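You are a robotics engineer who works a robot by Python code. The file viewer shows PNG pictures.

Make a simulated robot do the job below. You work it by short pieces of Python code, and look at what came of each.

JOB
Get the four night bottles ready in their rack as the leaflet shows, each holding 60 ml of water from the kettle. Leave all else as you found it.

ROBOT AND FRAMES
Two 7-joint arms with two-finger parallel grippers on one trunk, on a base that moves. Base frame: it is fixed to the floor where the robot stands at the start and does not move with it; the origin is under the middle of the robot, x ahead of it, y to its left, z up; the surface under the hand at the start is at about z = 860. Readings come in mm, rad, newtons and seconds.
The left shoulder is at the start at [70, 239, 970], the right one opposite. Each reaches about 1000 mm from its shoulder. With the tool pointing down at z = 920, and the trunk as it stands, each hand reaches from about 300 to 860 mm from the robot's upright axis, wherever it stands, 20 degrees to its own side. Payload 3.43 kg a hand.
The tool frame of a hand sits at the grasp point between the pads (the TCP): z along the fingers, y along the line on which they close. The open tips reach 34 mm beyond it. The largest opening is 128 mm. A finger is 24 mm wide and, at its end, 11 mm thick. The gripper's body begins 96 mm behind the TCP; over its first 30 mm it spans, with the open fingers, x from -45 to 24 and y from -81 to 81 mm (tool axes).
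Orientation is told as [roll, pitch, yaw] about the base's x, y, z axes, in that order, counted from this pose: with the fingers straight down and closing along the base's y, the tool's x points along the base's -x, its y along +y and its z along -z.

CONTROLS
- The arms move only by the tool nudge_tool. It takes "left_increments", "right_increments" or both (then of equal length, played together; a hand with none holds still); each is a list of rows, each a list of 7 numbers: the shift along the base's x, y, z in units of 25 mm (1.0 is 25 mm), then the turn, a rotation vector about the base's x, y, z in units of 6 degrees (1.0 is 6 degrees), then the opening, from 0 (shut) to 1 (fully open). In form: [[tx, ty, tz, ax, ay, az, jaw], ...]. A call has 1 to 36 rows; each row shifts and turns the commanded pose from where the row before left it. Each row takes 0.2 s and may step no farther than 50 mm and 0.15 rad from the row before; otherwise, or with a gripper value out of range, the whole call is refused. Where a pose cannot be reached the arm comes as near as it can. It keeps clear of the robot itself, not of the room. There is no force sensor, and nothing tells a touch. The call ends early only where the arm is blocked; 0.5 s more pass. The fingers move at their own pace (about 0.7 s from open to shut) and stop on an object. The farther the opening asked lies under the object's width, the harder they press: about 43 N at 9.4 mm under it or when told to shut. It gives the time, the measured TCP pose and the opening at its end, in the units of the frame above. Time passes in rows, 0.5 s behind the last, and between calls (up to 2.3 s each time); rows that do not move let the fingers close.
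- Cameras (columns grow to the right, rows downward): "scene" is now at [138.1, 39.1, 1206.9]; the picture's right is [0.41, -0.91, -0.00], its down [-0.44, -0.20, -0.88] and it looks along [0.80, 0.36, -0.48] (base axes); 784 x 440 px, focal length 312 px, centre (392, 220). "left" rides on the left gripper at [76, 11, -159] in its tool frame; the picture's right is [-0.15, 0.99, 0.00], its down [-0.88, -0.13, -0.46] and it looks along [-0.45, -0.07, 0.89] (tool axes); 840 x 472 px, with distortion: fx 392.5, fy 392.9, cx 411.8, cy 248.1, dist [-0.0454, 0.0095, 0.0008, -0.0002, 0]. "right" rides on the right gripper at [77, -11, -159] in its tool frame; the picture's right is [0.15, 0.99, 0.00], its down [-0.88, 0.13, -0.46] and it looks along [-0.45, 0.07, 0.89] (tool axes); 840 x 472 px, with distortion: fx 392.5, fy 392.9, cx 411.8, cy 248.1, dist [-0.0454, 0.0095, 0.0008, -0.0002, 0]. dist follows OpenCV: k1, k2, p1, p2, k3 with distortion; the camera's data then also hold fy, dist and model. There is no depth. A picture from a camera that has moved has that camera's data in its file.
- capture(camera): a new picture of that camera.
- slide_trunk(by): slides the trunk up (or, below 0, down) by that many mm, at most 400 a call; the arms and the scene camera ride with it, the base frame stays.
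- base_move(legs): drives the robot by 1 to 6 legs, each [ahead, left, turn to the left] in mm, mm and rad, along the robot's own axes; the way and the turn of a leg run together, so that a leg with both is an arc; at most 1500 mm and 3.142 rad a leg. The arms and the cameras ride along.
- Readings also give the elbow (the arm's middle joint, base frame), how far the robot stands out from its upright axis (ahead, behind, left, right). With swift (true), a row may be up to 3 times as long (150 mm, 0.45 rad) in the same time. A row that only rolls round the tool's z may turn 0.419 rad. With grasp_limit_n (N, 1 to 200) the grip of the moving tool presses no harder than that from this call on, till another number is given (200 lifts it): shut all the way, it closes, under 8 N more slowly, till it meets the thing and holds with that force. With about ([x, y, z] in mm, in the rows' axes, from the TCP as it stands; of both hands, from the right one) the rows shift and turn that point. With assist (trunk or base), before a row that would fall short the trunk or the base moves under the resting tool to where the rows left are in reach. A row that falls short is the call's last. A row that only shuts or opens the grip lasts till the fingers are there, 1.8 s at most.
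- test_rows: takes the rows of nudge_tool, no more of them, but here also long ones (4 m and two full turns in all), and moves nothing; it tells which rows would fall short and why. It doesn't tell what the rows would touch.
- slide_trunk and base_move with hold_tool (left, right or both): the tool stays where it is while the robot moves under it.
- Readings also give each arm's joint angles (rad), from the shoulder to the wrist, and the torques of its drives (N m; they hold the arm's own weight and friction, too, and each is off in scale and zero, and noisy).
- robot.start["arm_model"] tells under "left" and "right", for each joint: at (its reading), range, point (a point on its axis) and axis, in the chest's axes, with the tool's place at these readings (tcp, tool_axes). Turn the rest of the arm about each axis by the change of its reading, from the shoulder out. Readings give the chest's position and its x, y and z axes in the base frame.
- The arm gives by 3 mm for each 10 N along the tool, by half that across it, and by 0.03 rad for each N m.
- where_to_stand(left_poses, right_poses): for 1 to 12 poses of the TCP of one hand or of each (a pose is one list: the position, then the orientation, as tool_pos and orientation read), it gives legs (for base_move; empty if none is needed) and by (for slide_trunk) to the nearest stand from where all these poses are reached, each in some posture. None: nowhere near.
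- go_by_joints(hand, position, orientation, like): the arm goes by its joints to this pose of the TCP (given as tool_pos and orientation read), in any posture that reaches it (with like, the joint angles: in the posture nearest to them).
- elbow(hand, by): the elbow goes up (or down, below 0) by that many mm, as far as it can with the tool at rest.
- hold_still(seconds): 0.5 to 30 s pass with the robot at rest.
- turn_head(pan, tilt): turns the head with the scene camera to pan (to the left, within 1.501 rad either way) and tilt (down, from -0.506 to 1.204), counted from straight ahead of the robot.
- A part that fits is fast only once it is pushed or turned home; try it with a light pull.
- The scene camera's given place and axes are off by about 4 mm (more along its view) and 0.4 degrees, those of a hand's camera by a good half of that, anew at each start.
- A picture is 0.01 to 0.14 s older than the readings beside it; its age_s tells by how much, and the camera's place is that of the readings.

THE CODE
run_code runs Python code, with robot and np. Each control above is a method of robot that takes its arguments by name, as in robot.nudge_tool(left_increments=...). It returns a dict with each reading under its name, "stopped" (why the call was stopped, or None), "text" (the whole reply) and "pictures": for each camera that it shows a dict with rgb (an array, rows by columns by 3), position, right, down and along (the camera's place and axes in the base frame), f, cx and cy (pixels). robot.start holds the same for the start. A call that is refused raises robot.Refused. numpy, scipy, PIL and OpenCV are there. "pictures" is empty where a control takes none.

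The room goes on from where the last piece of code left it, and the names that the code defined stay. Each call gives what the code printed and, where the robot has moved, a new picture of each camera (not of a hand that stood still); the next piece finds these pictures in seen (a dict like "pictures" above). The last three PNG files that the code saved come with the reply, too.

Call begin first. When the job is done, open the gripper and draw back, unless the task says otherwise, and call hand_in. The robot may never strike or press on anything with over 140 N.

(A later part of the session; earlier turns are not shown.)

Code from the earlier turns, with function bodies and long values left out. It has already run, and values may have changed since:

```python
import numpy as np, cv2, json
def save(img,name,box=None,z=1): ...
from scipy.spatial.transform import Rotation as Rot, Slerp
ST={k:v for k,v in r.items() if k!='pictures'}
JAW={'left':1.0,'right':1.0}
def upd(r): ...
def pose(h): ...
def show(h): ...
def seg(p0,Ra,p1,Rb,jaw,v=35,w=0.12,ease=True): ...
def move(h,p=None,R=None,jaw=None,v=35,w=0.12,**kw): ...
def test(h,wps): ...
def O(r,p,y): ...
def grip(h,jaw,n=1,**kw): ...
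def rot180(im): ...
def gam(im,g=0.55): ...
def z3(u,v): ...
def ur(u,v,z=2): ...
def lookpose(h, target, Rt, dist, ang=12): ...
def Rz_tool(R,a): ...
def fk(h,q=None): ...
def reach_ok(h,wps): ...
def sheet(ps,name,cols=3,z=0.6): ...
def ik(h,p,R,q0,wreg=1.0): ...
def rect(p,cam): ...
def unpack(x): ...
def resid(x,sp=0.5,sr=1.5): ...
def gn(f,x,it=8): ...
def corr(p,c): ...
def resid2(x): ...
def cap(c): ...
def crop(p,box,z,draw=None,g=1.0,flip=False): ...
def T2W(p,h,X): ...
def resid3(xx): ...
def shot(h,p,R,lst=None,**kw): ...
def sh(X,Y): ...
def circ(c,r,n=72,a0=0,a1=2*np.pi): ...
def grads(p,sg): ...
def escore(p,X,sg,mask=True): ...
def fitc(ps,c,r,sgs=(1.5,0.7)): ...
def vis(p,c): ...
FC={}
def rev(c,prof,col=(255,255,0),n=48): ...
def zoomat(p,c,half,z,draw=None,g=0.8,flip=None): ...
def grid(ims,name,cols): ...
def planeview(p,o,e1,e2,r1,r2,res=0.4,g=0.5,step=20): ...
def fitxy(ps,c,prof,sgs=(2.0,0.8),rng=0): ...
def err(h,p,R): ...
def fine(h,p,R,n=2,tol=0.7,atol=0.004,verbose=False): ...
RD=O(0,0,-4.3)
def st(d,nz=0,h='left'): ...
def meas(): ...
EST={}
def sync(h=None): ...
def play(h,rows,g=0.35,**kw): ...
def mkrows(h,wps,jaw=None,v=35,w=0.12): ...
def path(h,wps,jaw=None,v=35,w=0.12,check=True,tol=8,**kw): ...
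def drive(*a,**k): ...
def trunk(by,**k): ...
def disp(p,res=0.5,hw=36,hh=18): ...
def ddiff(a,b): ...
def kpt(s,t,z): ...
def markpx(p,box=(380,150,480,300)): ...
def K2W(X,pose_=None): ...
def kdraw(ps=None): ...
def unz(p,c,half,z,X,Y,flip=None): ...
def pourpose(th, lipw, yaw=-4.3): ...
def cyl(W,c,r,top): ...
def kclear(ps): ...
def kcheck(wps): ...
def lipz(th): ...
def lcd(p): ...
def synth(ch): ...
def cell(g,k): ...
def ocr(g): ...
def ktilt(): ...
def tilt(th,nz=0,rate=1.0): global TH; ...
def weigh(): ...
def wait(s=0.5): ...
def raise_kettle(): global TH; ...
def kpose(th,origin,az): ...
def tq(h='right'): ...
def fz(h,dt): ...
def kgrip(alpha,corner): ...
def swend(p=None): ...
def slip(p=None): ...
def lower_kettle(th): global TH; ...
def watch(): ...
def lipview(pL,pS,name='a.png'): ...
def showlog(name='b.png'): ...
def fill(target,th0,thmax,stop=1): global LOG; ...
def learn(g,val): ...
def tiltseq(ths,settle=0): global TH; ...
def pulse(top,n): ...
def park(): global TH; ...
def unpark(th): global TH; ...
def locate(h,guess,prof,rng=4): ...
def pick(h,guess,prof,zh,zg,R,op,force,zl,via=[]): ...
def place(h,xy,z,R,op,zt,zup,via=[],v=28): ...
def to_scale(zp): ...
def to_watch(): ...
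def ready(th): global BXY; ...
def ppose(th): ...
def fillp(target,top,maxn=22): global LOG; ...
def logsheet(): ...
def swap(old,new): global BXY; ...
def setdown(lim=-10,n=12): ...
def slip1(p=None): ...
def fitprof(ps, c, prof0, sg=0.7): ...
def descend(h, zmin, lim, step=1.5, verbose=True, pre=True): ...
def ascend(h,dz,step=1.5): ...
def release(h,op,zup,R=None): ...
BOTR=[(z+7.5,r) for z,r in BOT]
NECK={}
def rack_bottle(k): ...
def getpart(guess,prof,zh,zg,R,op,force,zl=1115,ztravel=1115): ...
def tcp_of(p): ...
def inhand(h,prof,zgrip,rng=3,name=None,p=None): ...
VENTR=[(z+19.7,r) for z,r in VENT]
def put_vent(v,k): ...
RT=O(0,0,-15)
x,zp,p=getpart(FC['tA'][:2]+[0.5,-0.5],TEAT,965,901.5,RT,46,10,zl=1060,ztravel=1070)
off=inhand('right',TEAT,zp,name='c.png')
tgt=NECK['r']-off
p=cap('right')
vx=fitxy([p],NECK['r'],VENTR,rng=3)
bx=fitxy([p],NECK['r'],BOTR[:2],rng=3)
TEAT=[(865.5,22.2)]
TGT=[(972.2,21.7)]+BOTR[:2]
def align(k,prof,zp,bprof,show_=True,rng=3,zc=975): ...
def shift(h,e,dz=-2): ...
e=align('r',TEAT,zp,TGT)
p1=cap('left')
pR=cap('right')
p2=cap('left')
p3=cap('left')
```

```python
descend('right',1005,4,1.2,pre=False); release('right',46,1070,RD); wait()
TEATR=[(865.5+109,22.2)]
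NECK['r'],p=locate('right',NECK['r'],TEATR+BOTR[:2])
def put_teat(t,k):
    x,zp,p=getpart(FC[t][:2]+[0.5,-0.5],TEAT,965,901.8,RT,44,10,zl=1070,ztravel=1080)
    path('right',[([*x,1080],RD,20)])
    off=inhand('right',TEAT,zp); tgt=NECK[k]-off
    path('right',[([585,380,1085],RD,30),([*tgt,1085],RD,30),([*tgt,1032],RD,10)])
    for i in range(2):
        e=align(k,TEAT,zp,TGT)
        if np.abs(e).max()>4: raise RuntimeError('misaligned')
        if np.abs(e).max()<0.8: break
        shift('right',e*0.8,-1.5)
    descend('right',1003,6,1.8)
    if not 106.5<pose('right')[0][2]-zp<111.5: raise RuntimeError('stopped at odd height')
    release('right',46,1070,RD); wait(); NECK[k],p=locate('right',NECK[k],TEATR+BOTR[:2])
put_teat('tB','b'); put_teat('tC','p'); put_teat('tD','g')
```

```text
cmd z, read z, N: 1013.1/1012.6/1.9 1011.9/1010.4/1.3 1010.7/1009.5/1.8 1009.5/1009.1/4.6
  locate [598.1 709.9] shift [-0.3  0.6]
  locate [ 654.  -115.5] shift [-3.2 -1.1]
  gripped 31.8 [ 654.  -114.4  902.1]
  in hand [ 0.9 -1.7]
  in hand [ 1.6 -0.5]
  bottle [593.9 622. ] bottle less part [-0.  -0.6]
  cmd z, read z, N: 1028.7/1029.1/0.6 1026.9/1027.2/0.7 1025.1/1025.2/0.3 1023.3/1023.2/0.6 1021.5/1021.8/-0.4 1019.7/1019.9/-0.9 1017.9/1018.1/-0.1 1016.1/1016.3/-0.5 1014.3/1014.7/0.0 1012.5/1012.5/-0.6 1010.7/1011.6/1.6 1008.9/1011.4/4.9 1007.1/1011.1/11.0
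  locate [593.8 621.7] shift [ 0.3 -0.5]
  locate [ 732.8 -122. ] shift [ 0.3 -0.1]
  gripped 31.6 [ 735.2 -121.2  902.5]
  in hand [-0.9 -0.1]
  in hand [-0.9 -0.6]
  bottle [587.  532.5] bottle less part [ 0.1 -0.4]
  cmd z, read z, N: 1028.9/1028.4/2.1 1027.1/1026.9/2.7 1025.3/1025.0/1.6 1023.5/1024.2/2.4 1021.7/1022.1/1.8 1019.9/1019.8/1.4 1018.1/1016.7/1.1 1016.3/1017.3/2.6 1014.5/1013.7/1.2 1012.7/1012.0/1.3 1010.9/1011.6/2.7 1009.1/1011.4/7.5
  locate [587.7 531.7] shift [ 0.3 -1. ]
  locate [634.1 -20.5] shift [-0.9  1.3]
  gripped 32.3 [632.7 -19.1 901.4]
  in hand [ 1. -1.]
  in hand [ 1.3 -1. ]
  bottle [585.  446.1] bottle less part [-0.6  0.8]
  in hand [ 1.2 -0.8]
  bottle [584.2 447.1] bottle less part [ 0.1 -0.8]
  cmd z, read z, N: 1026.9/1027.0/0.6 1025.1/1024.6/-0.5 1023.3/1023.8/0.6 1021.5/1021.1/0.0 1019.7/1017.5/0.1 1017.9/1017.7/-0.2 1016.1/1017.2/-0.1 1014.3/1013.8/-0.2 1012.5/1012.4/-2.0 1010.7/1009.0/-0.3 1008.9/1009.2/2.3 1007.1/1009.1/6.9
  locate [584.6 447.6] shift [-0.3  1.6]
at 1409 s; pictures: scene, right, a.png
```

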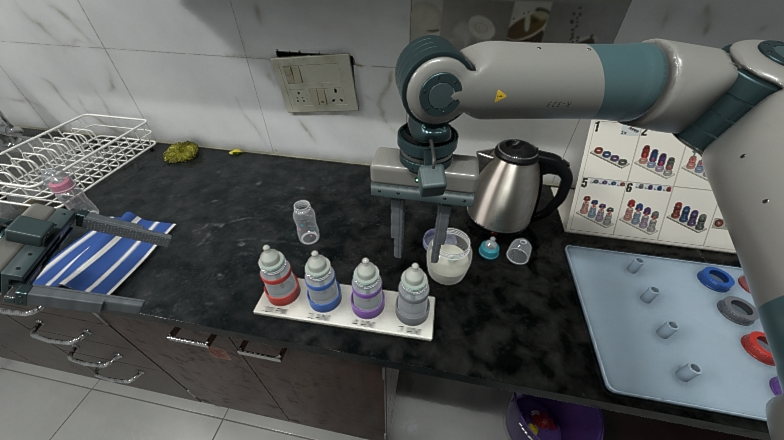

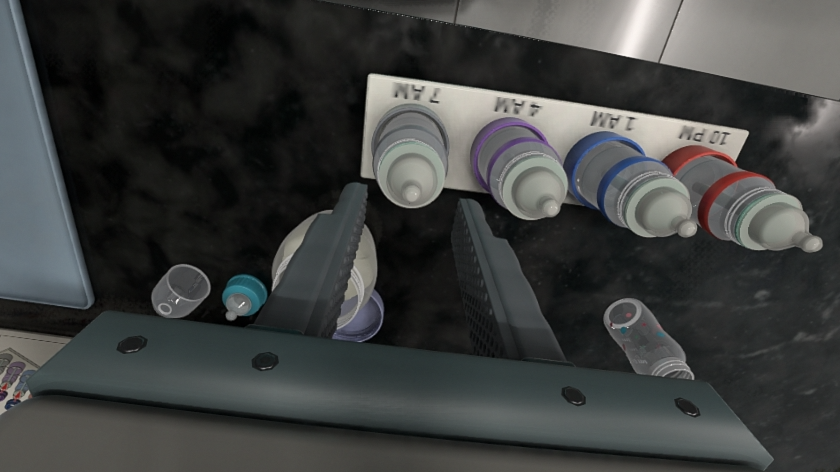

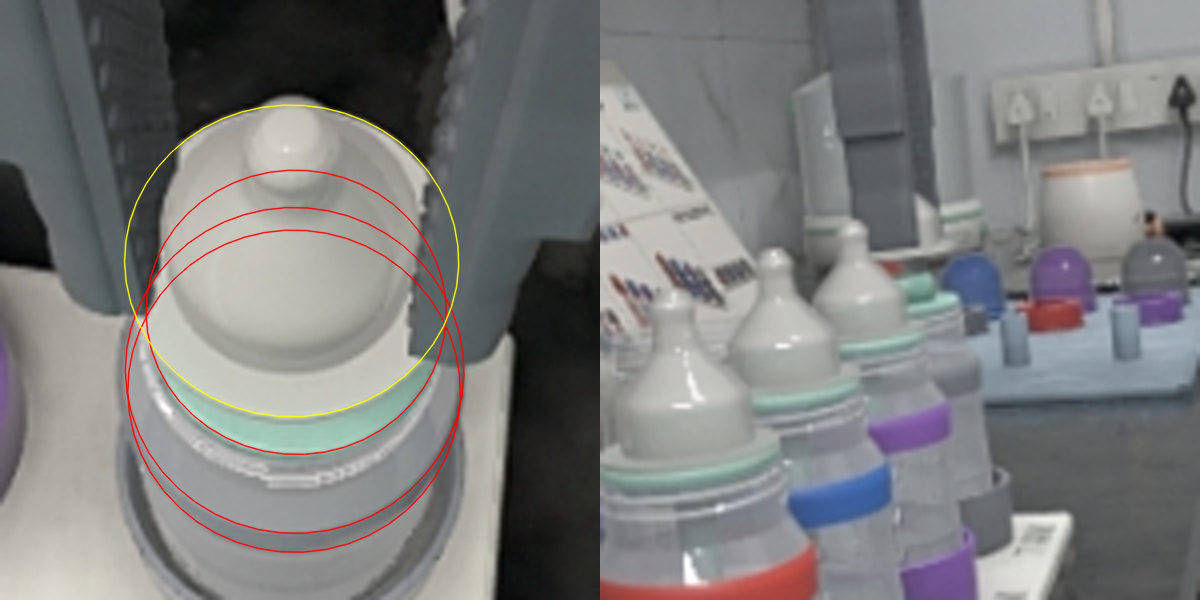

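```python
COL=[(883,16.8),(883,26.5)]
RC=O(0,0,-48)
x,zp,p=getpart(FC['cr'][:2]+[0.5,-0.5],COL,965,903,RC,68,25,zl=1080,ztravel=1085)
path('right',[([*x,1095],RD,20)])
off=inhand('right',COL,zp,name='c.png'); tgt=NECK['r']-off
path('right',[([585,380,1095],RD,30),([*tgt,1095],RD,30),([*tgt,1040],RD,10)])
TGT2=TEATR+BOTR[:2]
e=align('r',COL,zp,TGT2,zc=985)
```

```text
locate [ 572.1 -189. ] shift [-1.7  1.4]
  gripped 52.6 [ 570.3 -189.1  903.2]
  in hand [ 1.3 -0.9]
  in hand [ 1.5 -0.7]
  bottle [597.6 709.4] bottle less part [-0.5 -0.2]
at 1436 s; pictures: scene, right, c.png, a.png
```

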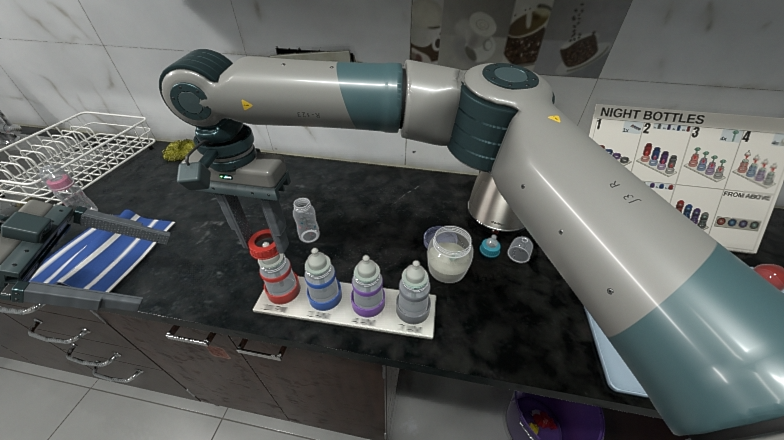

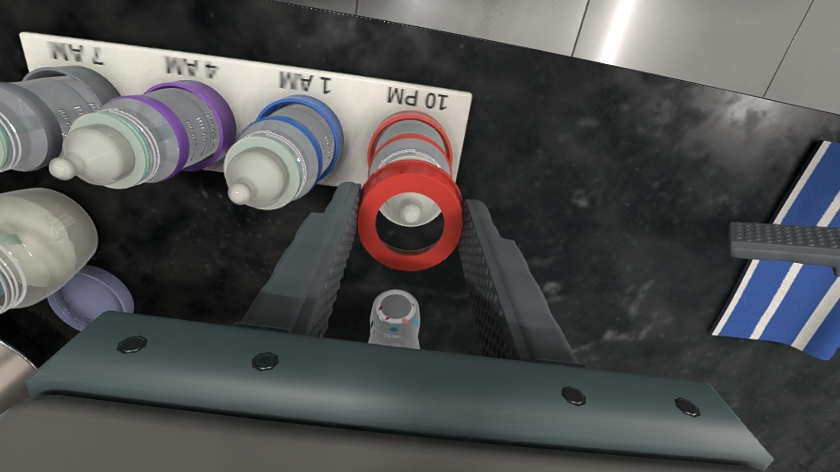

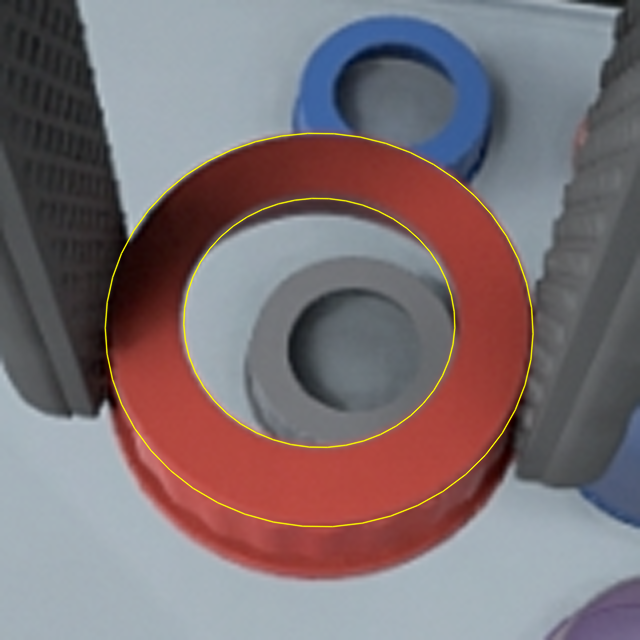

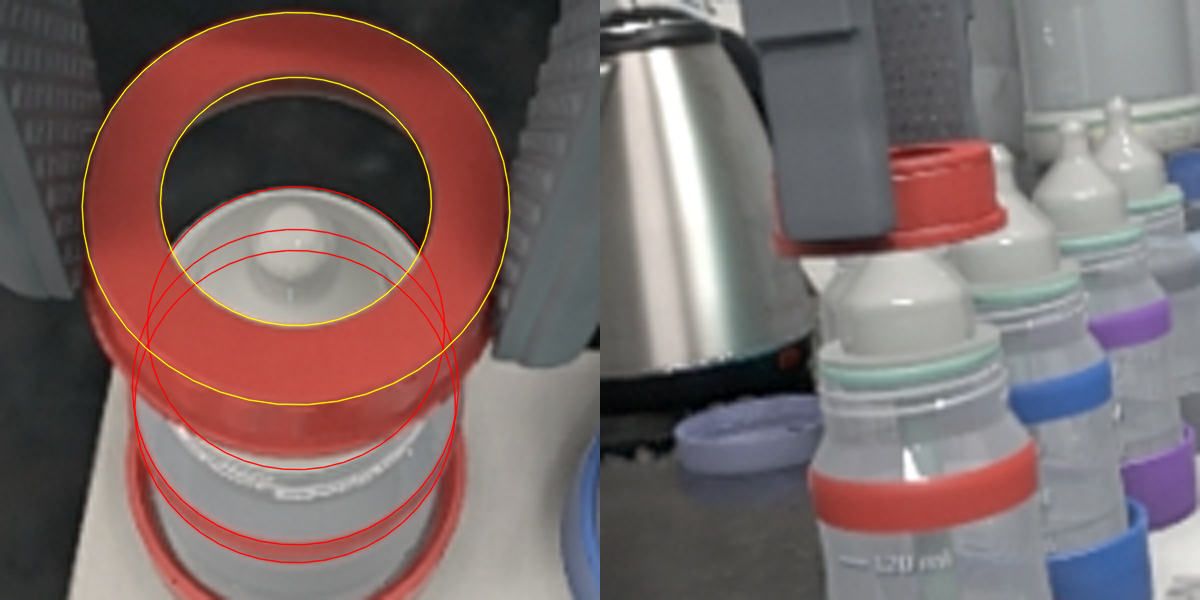

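```python
import inspect
print(COL,TGT2,BOTR,TEATR)
print(zp,off,tgt)
show('right'); show('left')
print({k:v for k,v in ST.items() if k not in('pictures','text')})
```

```text
[(883, 16.8), (883, 26.5)] [(974.5, 22.2), (946.0, 27), (934.8, 27.6)] [(946.0, 27), (934.8, 27.6), (968.5, 21.9)] [(974.5, 22.2)]
903.1175000000001 [ 1.3 -0.9] [596.9 710.8]
right [ 598.3  711.4 1039. ] [ 0.3 -0.2 -3.9] w 52.6 q [1.7, -0.204, -1.508, 1.388, -1.461, 1.621, -1.375] el [603.2, 368.8, 1254.4] t 1435.7
left [ 525.5  901.4 1020. ] [ -0.2 -55.2 -71.9] w 127.9 q [1.682, 1.623, -1.791, 1.918, 2.461, -1.096, -1.347] el [128.7, 1114.2, 1191.8] t 1435.7
{'stopped': None, 'clock': 1435.7, 'left_tool_pos': [525.5, 901.4, 1020.0], 'left_orientation': [-0.004, -0.963, -1.255], 'left_grip_width': 127.9, 'left_joint angles': [1.682, 1.623, -1.791, 1.918, 2.461, -1.096, -1.347], 'left_joint torques': [8.5, -2.33, 9.98, -0.14, 0.94, 0.28, 0.02], 'left_elbow': [128.7, 1114.2, 1191.8], 'right_tool_pos': [598.3, 711.4, 1039.0], 'right_orientation': [0.005, -0.003, -0.068], 'right_grip_width': 52.6, 'right_joint angles': [1.7, -0.204, -1.508, 1.388, -1.461, 1.621, -1.375], 'right_joint torques': [34.02, 1.16, 10.96, -0.22, 0.01, -0.07, 0.03], 'right_elbow': [603.2, 368.8, 1254.4], 'trunk travel left (down, up)': [-681.0, 259.0], 'robot x, y, heading': [110.8, 441.6, 0.093], 'stands out': [571.0, 299.0, 738.0, 307.0], 'chest position': [117.6, 446.5, 1199.8], 'chest axes': [[0.9952, 0.098, -0.0032], [-0.098, 0.9952, -0.003], [0.0029, 0.0033, 1.0]], 'head pan, tilt': [0.002, 0.749], "right joints allow a turn about the tool's z of": [4.538, -1.571], "left joints allow a turn about the tool's z of": [1.571, -4.363], 'left hand out of reach, approached as far as the arm can': 'row 1', 'right hand out of reach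, approached as far as the arm can': 'row 1 (row 1: joint 7 at its end (1 is at the shoulder); short by 14.0 mm and 0.052 rad)'}
at 1436 s; pictures: none, as the robot has not moved
```

```python
path('right',[([*tgt,1021],RD,6)])
e=align('r',COL,zp,TGT2,zc=985)
show('right')
```

```text
in hand [ 1.6 -0.9]
  bottle [598.6 709.8] bottle less part [0.7 1.4]
right [ 596.   709.4 1020.7] [-0.4 -0.1 -4.2] w 52.6 q [1.677, -0.206, -1.531, 1.395, -1.477, 1.609, -1.365] el [604.6, 366.6, 1245.7] t 1437.5
at 1437 s; pictures: scene, right, a.png
```

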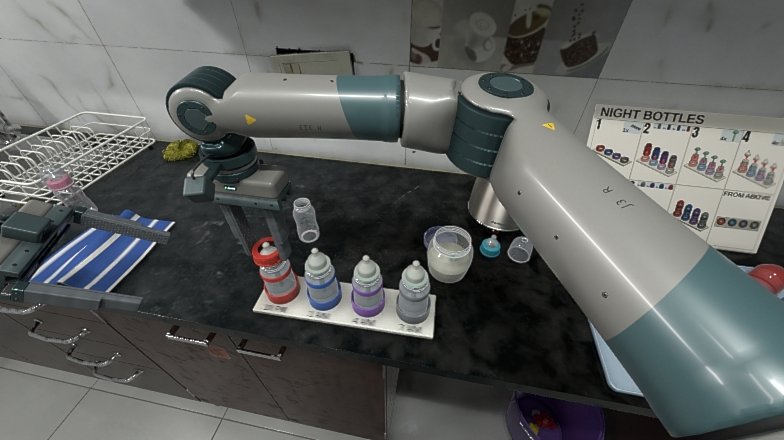

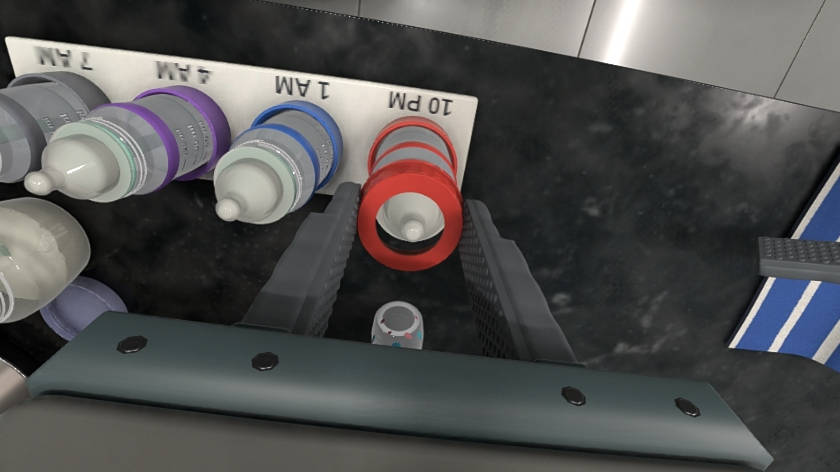

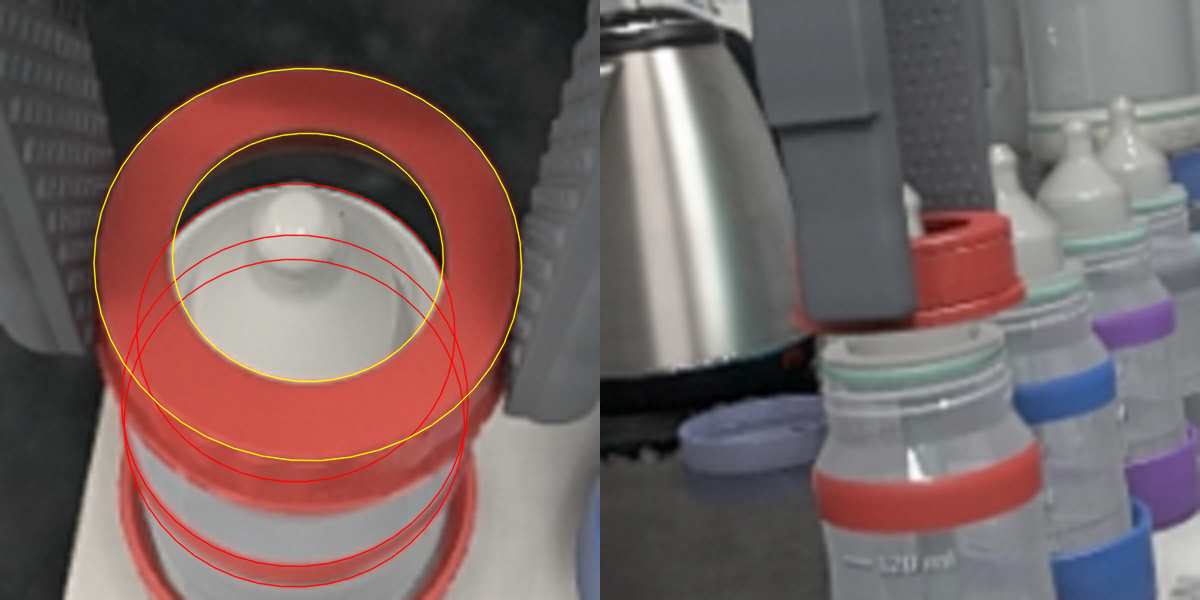

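```python
shift('right',e*0.7,-2)
e=align('r',COL,zp,TGT2,zc=985,show_=False)
shift('right',e*0.5,-1)
f=descend('right',994,10,step=1.5)
e=align('r',COL,zp,TGT2,zc=975)
show('right')
```

```text
in hand [ 1.6 -0.9]
  bottle [598.7 710.6] bottle less part [-0.4 -0.1]
  cmd z, read z, N: 1015.2/1015.0/-1.3 1013.7/1014.0/-0.3 1012.2/1011.8/-0.6 1010.7/1010.2/-0.9 1009.2/1007.8/-0.7 1007.7/1006.3/-1.2 1006.2/1005.5/0.0 1004.7/1003.6/-2.8 1003.2/1003.5/4.4 1001.7/1003.5/7.6 1000.2/1003.4/13.7
  in hand [ 1.7 -0.9]
  bottle [600.7 706. ] bottle less part [ 2.1 -4.2]
right [ 596.6  712.1 1003.4] [-0.3 -0.1 -4.2] w 52.6 q [1.651, -0.209, -1.552, 1.391, -1.497, 1.588, -1.368] el [602.6, 374.1, 1234.9] t 1448.5
at 1449 s; pictures: scene, right, a.png
```

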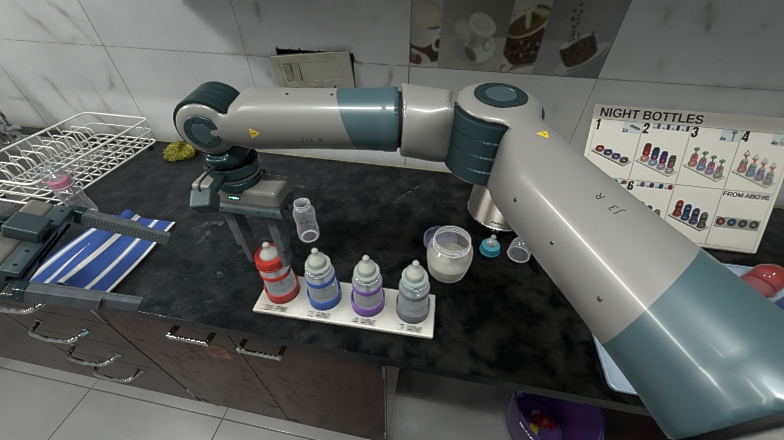

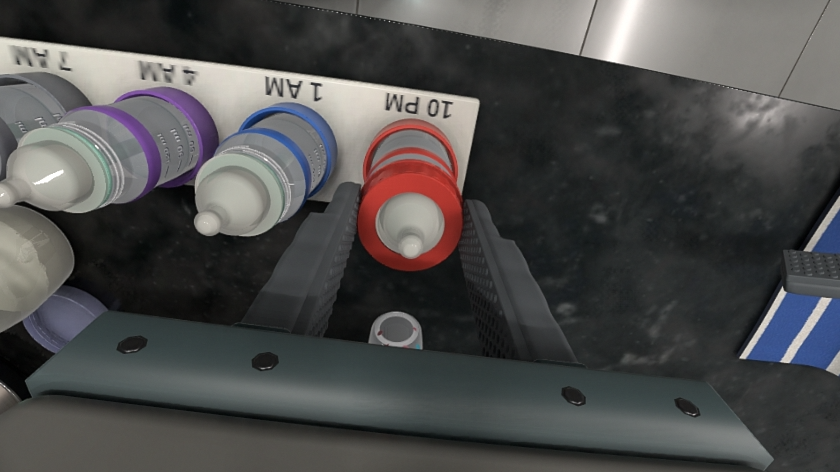

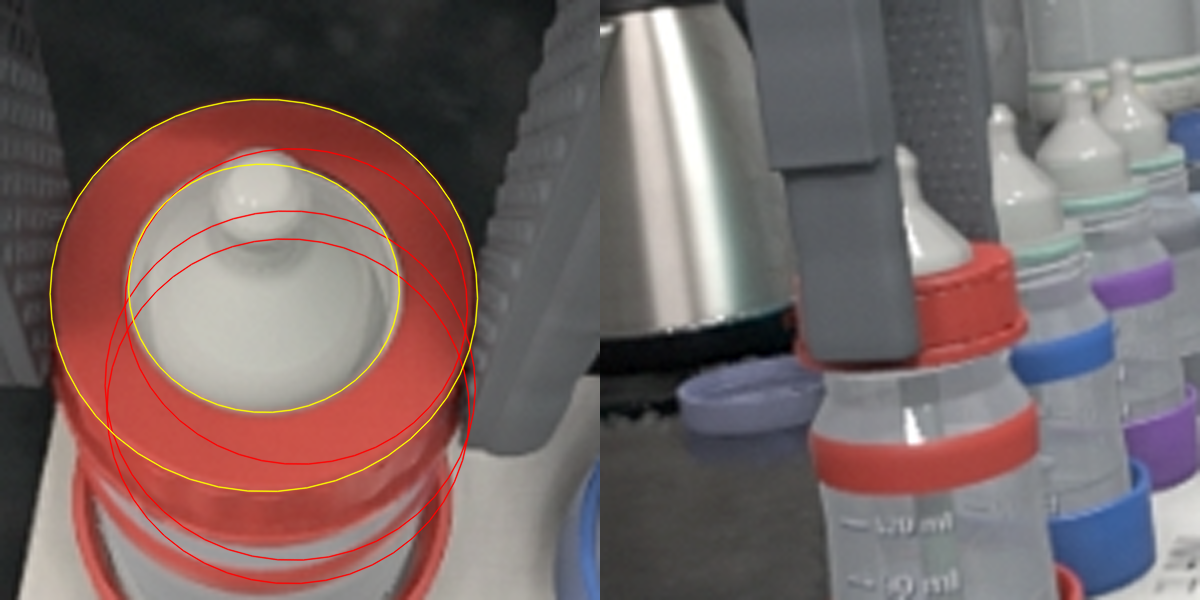

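```python
def twist(h,deg,dz=0,off_t=None,stepdeg=6):
    # turn about the vertical through the held part's axis; off_t = part's axis in tool axes (x,y)
    n=int(np.ceil(abs(deg)/stepdeg)); rows=[]; R=EST[h][1].copy()
    o=np.zeros(3) if off_t is None else np.array([*off_t,0.])
    for i in range(n):
        R2=Rot.from_euler('z',deg/n,degrees=True).as_matrix()@R
        d=(R@o-R2@o); R=R2
        rows.append([d[0]/25,d[1]/25,dz/n/25,0,0,deg/n/6,JAW[h]])
    rows.append([0]*6+[JAW[h]])
    return play(h,rows,g=0)
print(EST['right'][0],tq())
pL0=cap('left')
OT=np.array([-1.2,0.0])
twist('right',-60,0,OT); show('right'); print(tq())
pL1=cap('left')
grid([zoomat(p,[*NECK['r'],955],90,4) for p in(pL0,pL1)],'a.png',2)
```

```text
[ 597.1  711.2 1000.2] [27.2 -0.   6.1  0.3 -0.1 -0.2 -0. ]
right [ 597.   712.  1002.5] [ -0.1  -0.1 -64.2] w 52.6 q [1.67, -0.209, -1.574, 1.388, -1.473, 1.564, -0.326] el [602.5, 371.7, 1241.1] t 1451.3
[29.7 -0.2  6.8  0.9  0.1 -0.2  0.1]
at 1451 s; pictures: scene, right, a.png
```

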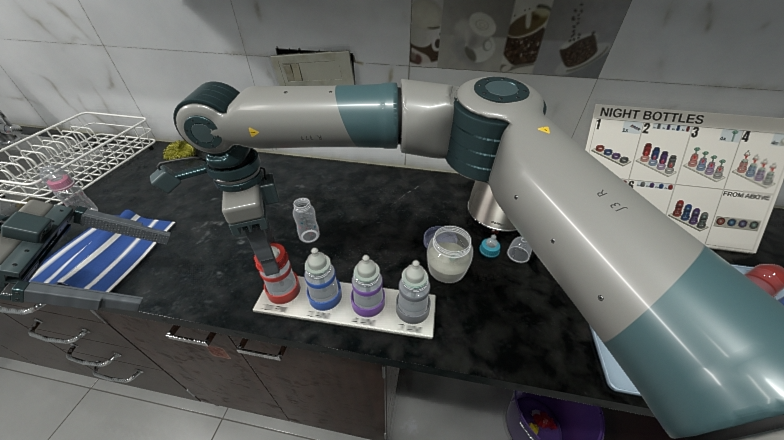

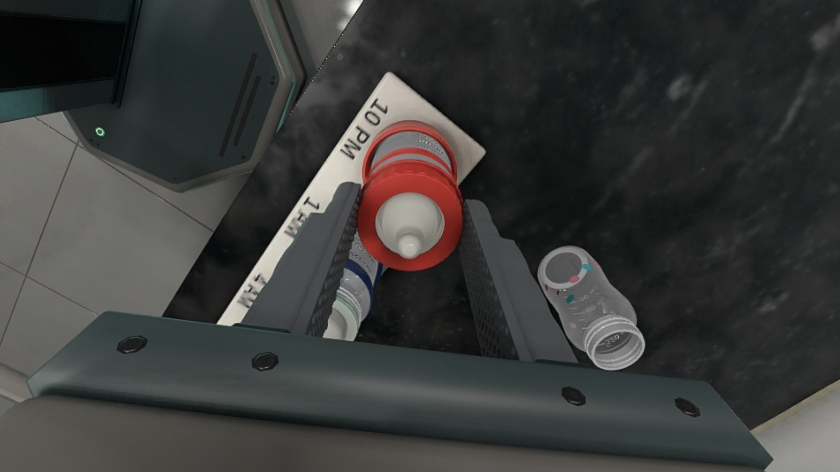

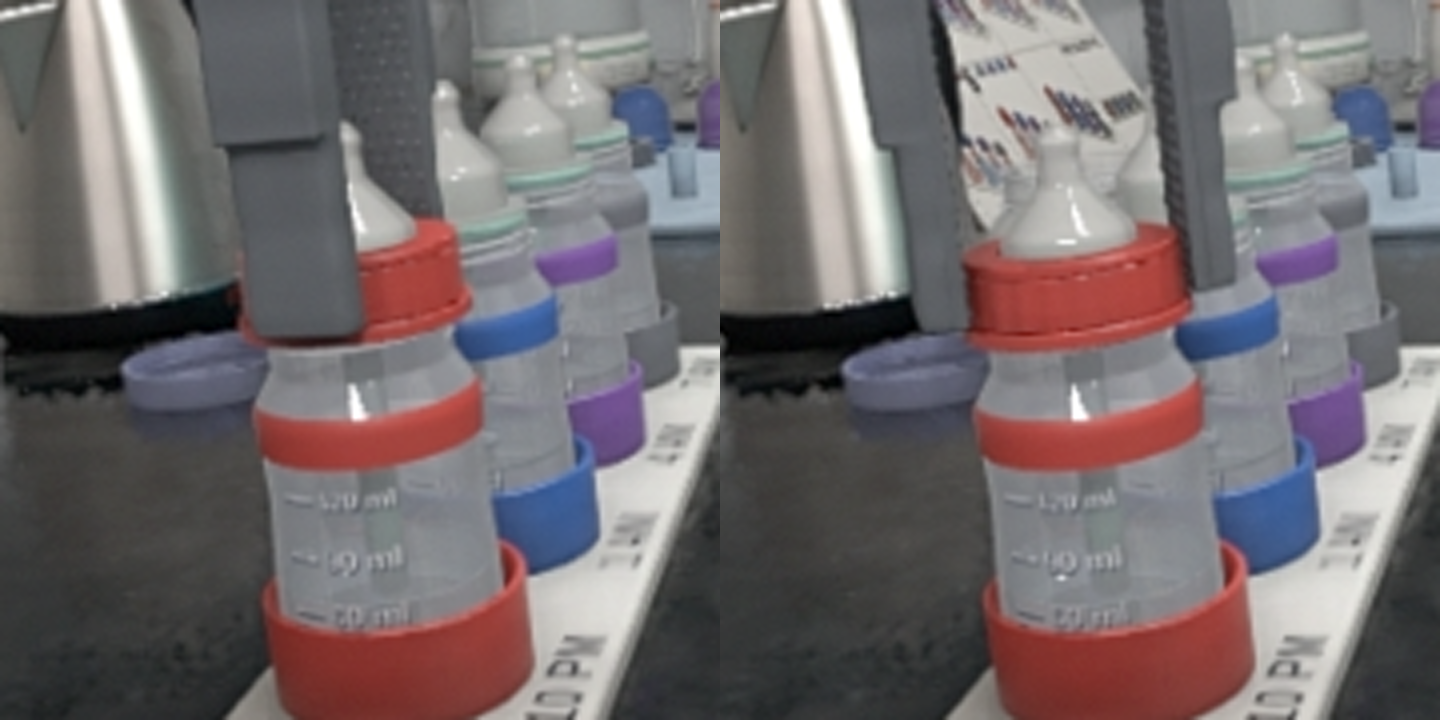

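```python
ims=[]
for i in range(4):
    twist('right',-45,-0.5,OT); show('right'); print('   cmd z %.1f'%EST['right'][0][2],tq())
    ims.append(zoomat(cap('left'),[*NECK['r'],955],90,2))
    if abs(tq()[6])>0.5: break
grid(ims,'a.png',4)
```

```text
right [ 598.5  712.5 1001.8] [  -0.1   -0.1 -109.3] w 52.6 q [1.688, -0.209, -1.597, 1.386, -1.452, 1.539, 0.456] el [605.5, 369.9, 1241.8] t 1453.5
   cmd z 999.7 [29.4  0.9  6.4 -0.4 -0.1 -0.2  0. ]
right [ 599.   710.9 1002.3] [  -0.1    0.  -154.1] w 52.6 q [1.707, -0.208, -1.625, 1.384, -1.424, 1.511, 1.229] el [606.0, 369.8, 1251.7] t 1455.6
   cmd z 999.2 [28.   0.5  5.7 -0.7 -0.2 -0.2  0.1]
right [ 598.4  711.4 1002.1] [ -0.3   0.1 160.8] w 52.6 q [1.737, -0.204, -1.66, 1.395, -1.395, 1.471, 2.018] el [602.0, 366.8, 1264.7] t 1457.7
   cmd z 998.7 [26.9  1.2  4.4 -0.4 -0.1  0.   0. ]
right [ 599.3  710.1 1000. ] [ -0.2  -0.1 115.9] w 52.6 q [1.77, -0.206, -1.702, 1.4, -1.354, 1.431, 2.796] el [601.6, 371.0, 1277.3] t 1459.8
   cmd z 998.2 [26.5  2.6  4.5 -0.   0.  -0.   0.1]
at 1460 s; pictures: scene, right, a.png
```

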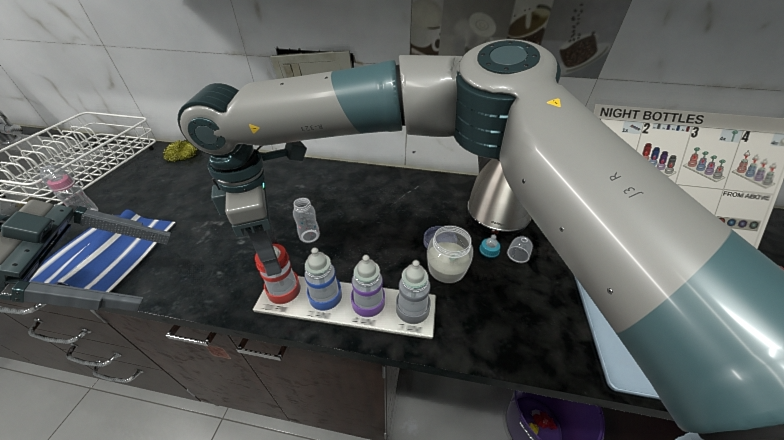

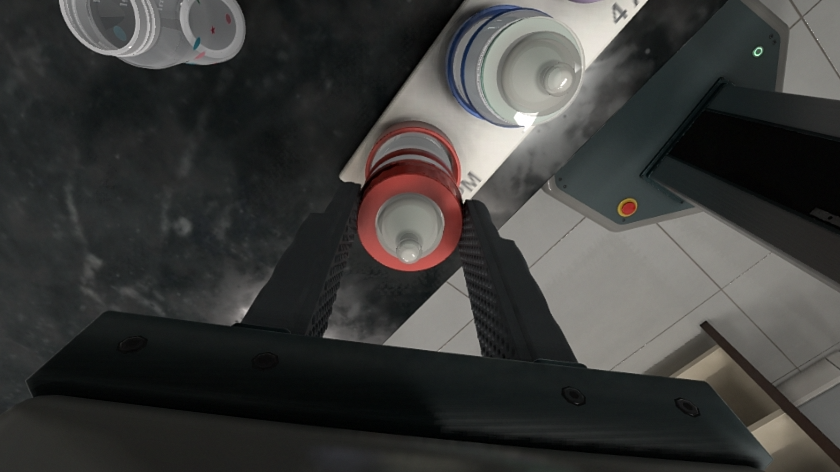

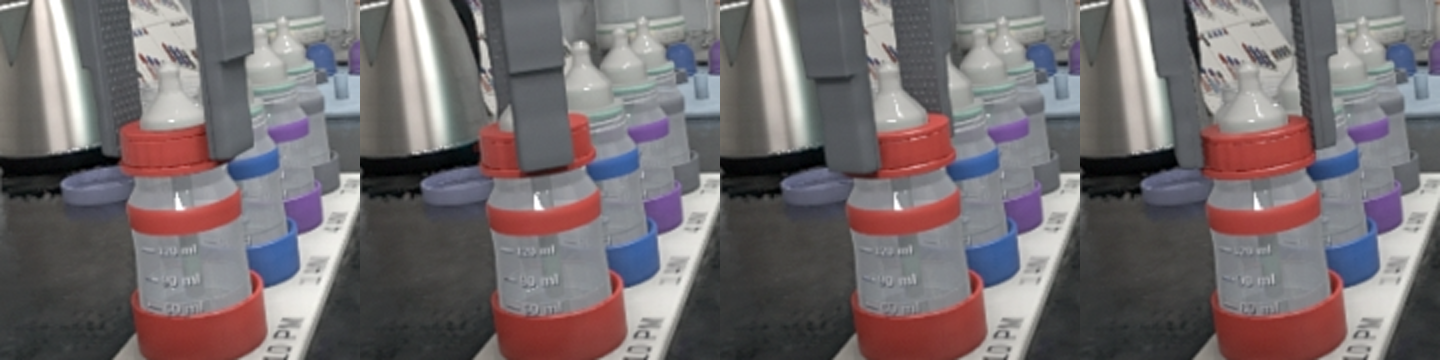

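```python
play('right',[[0,0,1.5/25,0,0,0,JAW['right']]]*2+[[0]*6+[JAW['right']]],g=0); print(tq()); show('right')
grip('right',66/128,2); wait(); show('right'); print(EST['right'][0])
pa=cap('left')
twist('right',320,0,OT,stepdeg=16); show('right'); print(EST['right'][0])
pb=cap('left')
grid([zoomat(p,[*NECK['r'],955],90,4) for p in(pa,pb)],'a.png',2)
```

```text
[30.4  2.6  7.2 -0.6 -0.1  0.1  0.1]
right [ 599.4  710.2 1000. ] [ -0.3  -0.1 115.7] w 52.6 q [1.772, -0.208, -1.702, 1.4, -1.353, 1.431, 2.8] el [601.6, 371.0, 1277.3] t 1460.4
right [599.  709.3 999. ] [ -0.3  -0.1 115.7] w 66.5 q [1.768, -0.206, -1.705, 1.403, -1.354, 1.428, 2.801] el [600.1, 365.7, 1277.8] t 1461.7
[ 598.8  710.  1001.2]
right [596.8 709.9 999.5] [ 0.1  0.4 75.7] w 66.5 q [1.628, -0.204, -1.536, 1.396, -1.52, 1.607, -2.763] el [606.9, 368.5, 1226.2] t 1466.3
[ 598.   709.9 1001.2]
at 1466 s; pictures: scene, right, a.png
```

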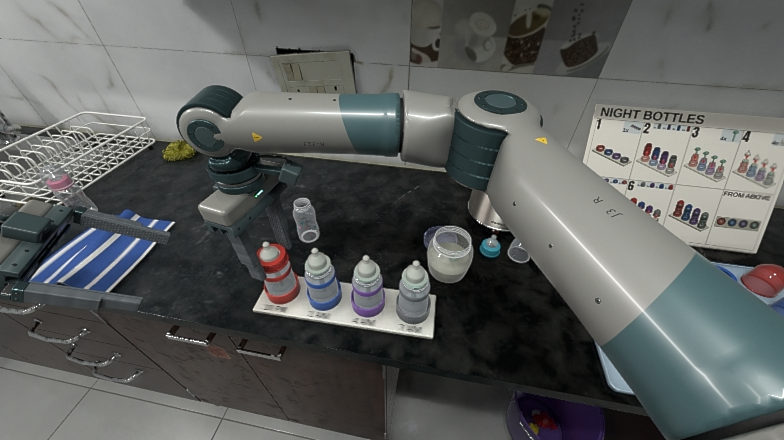

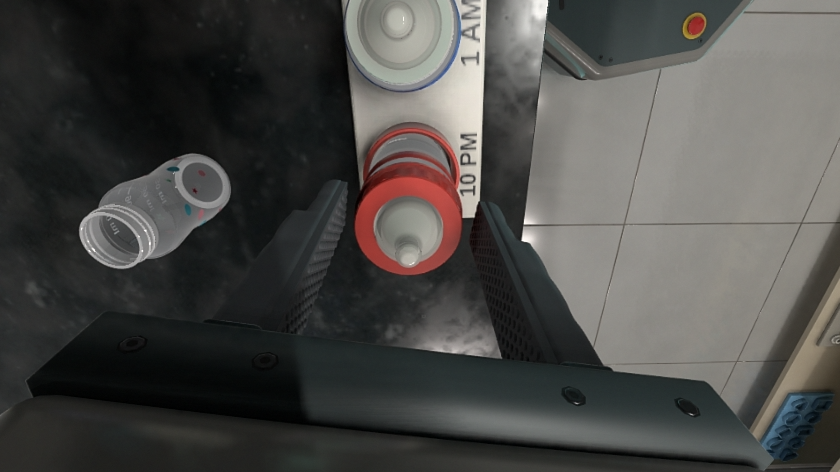

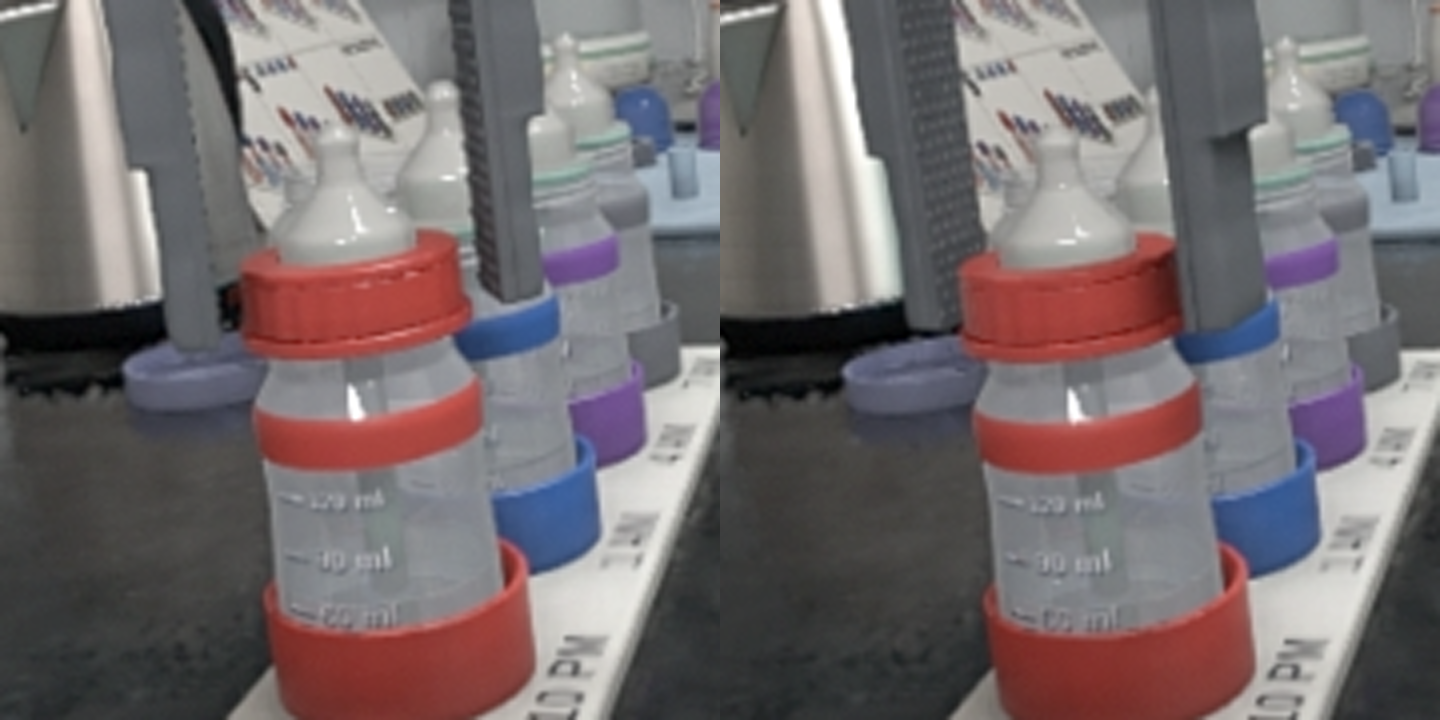

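```python
def zavg(h,n=4):
    ps=[]
    for i in range(n):
        play(h,[[0,0,(0.3 if i%2==0 else -0.3)/25,0,0,0,JAW[h]]],g=0); ps.append(pose(h)[0]-EST[h][0])
    return np.mean(ps,0)
d=zavg('right'); print('read less cmd',d)
EST['right']=(EST['right'][0]+d,EST['right'][1]); print(EST['right'][0])
p=cap('right'); t,_=tcp_of(p)
x=fitxy([p],NECK['r'],[(981,16.8),(981,26.5)],rng=3); print(x,t)
save(zoomat(p,[*x,981],80,4,rev(x,[(981,16.8),(981,26.5)])),'a.png')
```

```text
read less cmd [-0.3  1.  -2.4]
[597.7 710.9 998.8]
[600.6 712.2] [598.8 710.2 999.3]
at 1469 s; pictures: scene, a.png
```

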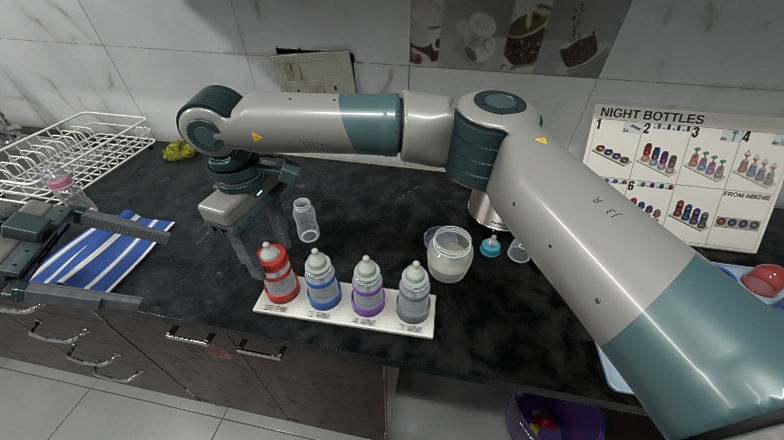

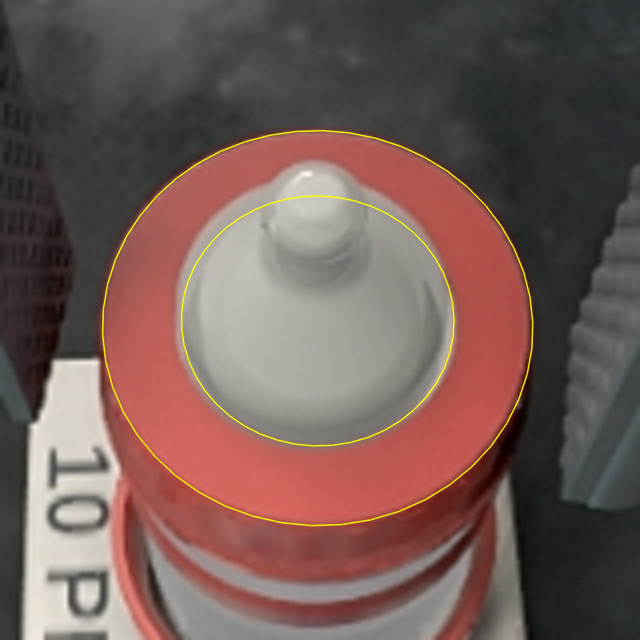

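```python
shift('right',[0.6,0.6],2.4)
grip('right',0,1,grasp_limit_n=25); wait(); show('right'); print(tq())
play('right',[[0,0,-1.0/25,0,0,0,0]]*2+[[0]*6+[0]],g=0); print(tq())
ims=[zoomat(cap('left'),[*NECK['r'],955],90,2)]
for i in range(7):
    twist('right',-45,-0.45,OT); print('   cmd z %.1f'%EST['right'][0][2],pose('right')[0],'q7 %.2f'%ST['right_joint angles'][6],tq())
    ims.append(zoomat(cap('left'),[*NECK['r'],955],90,2))
    if abs(tq()[6])>0.5: break
grid(ims,'a.png',4)
```

```text
right [ 597.5  710.7 1001.2] [-0.1  0.1 75.7] w 52.0 q [1.632, -0.208, -1.534, 1.396, -1.524, 1.606, -2.759] el [604.4, 370.4, 1226.4] t 1470.9
[34.2  0.7 11.  -0.2  0.  -0.1 -0. ]
[30.5  0.7  8.1  0.6  0.   0.1  0. ]
   cmd z 998.7 [ 597.2  711.  1001.7] q7 -1.98 [29.6 -0.7  7.9  0.4  0.1 -0.2 -0. ]
   cmd z 998.3 [ 596.3  711.6 1000. ] q7 -1.20 [29.7  0.6  7.5  1.1  0.2 -0.2  0.1]
   cmd z 997.8 [ 596.8  711.4 1000.8] q7 -0.42 [29.5  0.7  7.1 -0.5 -0.3 -0.2  0. ]
   cmd z 997.4 [ 597.3  711.6 1000.3] q7 0.36 [29.7  1.9  6.2 -0.7 -0.6 -0.3  0.1]
   cmd z 996.9 [598.7 711.5 999.9] q7 1.13 [29.2  3.   6.8 -0.8 -0.6  0.1  0.1]
   cmd z 996.5 [598.6 711.  999.4] q7 1.92 [29.2  3.   6.3 -0.7 -0.3 -0.   0.1]
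   cmd z 996.0 [598.1 710.4 997.6] q7 2.70 [27.2  3.4  4.9 -0.1 -0.2  0.2  0.1]
at 1486 s; pictures: scene, right, a.png
```

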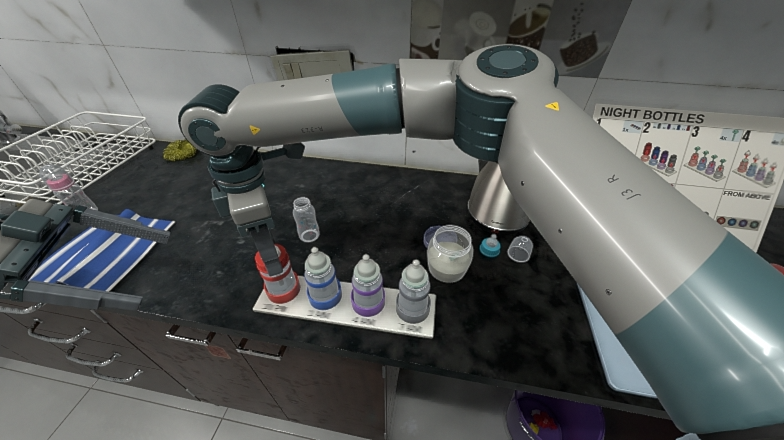

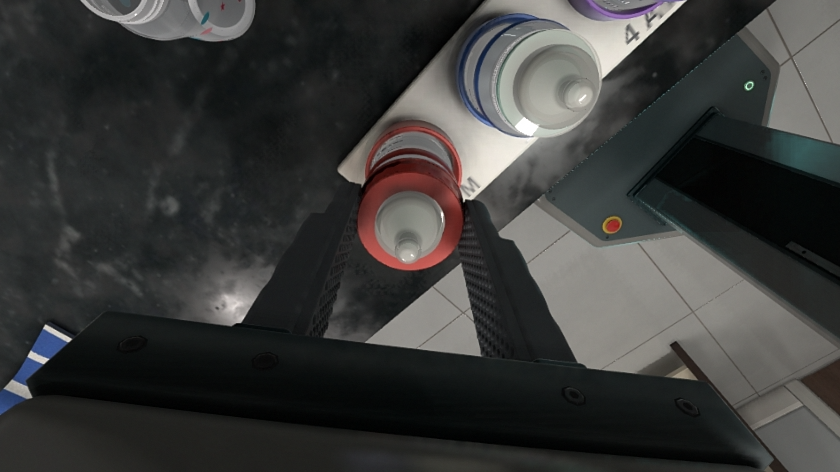

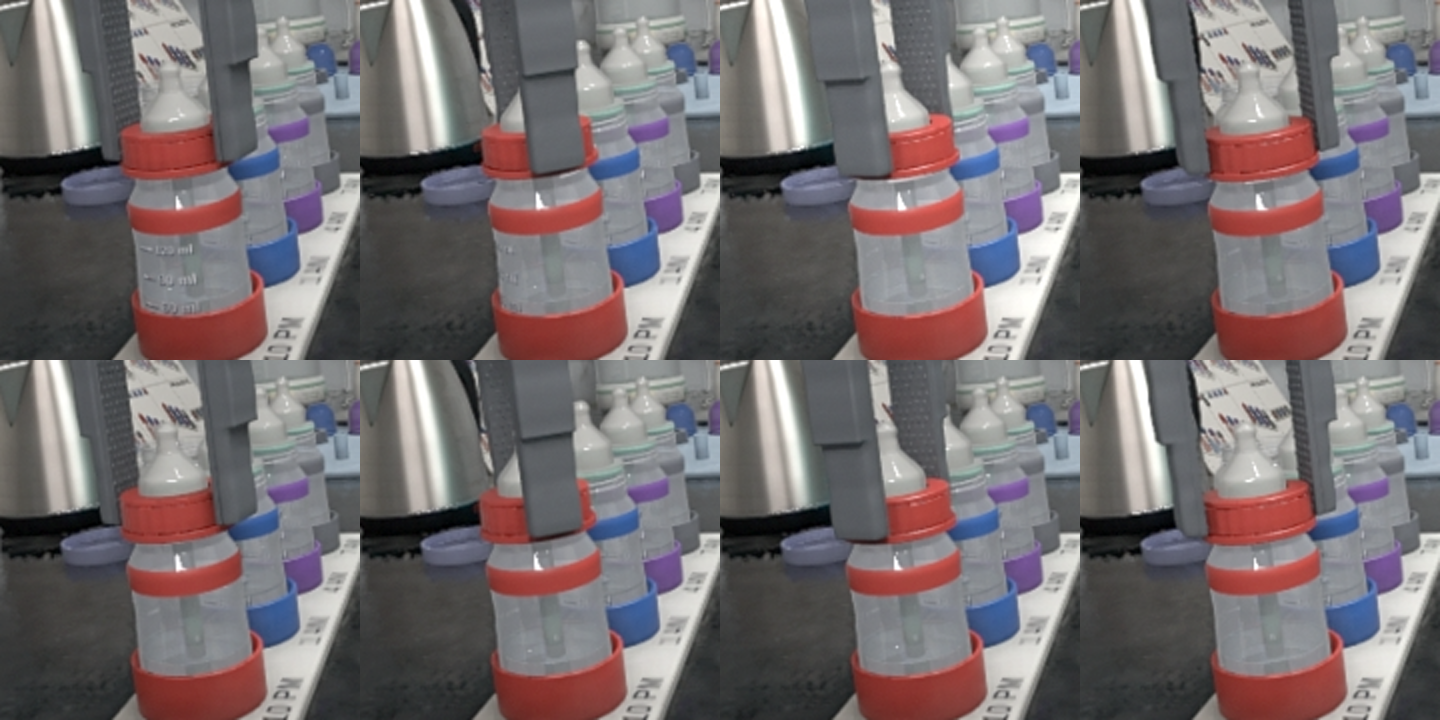

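```python
play('right',[[0,0,1.0/25,0,0,0,JAW['right']]]*2+[[0]*6+[JAW['right']]],g=0); print(tq())
grip('right',66/128,2); wait()
play('right',[[0,0,3/25,0,0,0,JAW['right']]],g=0)
twist('right',315,0,OT,stepdeg=16); show('right'); print(EST['right'][0])
for pit in(-80,-70):
  for k in 'rbpg':
    P=[*NECK[k],926]; ori=[0,np.radians(pit),np.radians(-3.5)]
    r=robot.where_to_stand(left_poses=[[*P,*ori],[P[0]-70,P[1],P[2]+10,*ori]]); print(pit,k,r['text'][:300])
```

```text
[30.2  2.6  7.   0.   0.   0.2  0.1]
right [597.5 711.2 997.5] [-0.1  0.1 76.2] w 66.2 q [1.627, -0.204, -1.532, 1.398, -1.527, 1.606, -2.77] el [603.2, 370.4, 1224.1] t 1493.9
[ 598.3  711.5 1001. ]
-80 r legs: []
by: 100.0
-80 b legs: []
by: 100.0
-80 p legs: []
by: 100.0
-80 g legs: []
by: 100.0
-70 r legs: []
by: 100.0
-70 b legs: []
by: 100.0
-70 p legs: []
by: 100.0
-70 g legs: []
by: 100.0
at 1494 s; pictures: scene, right
```

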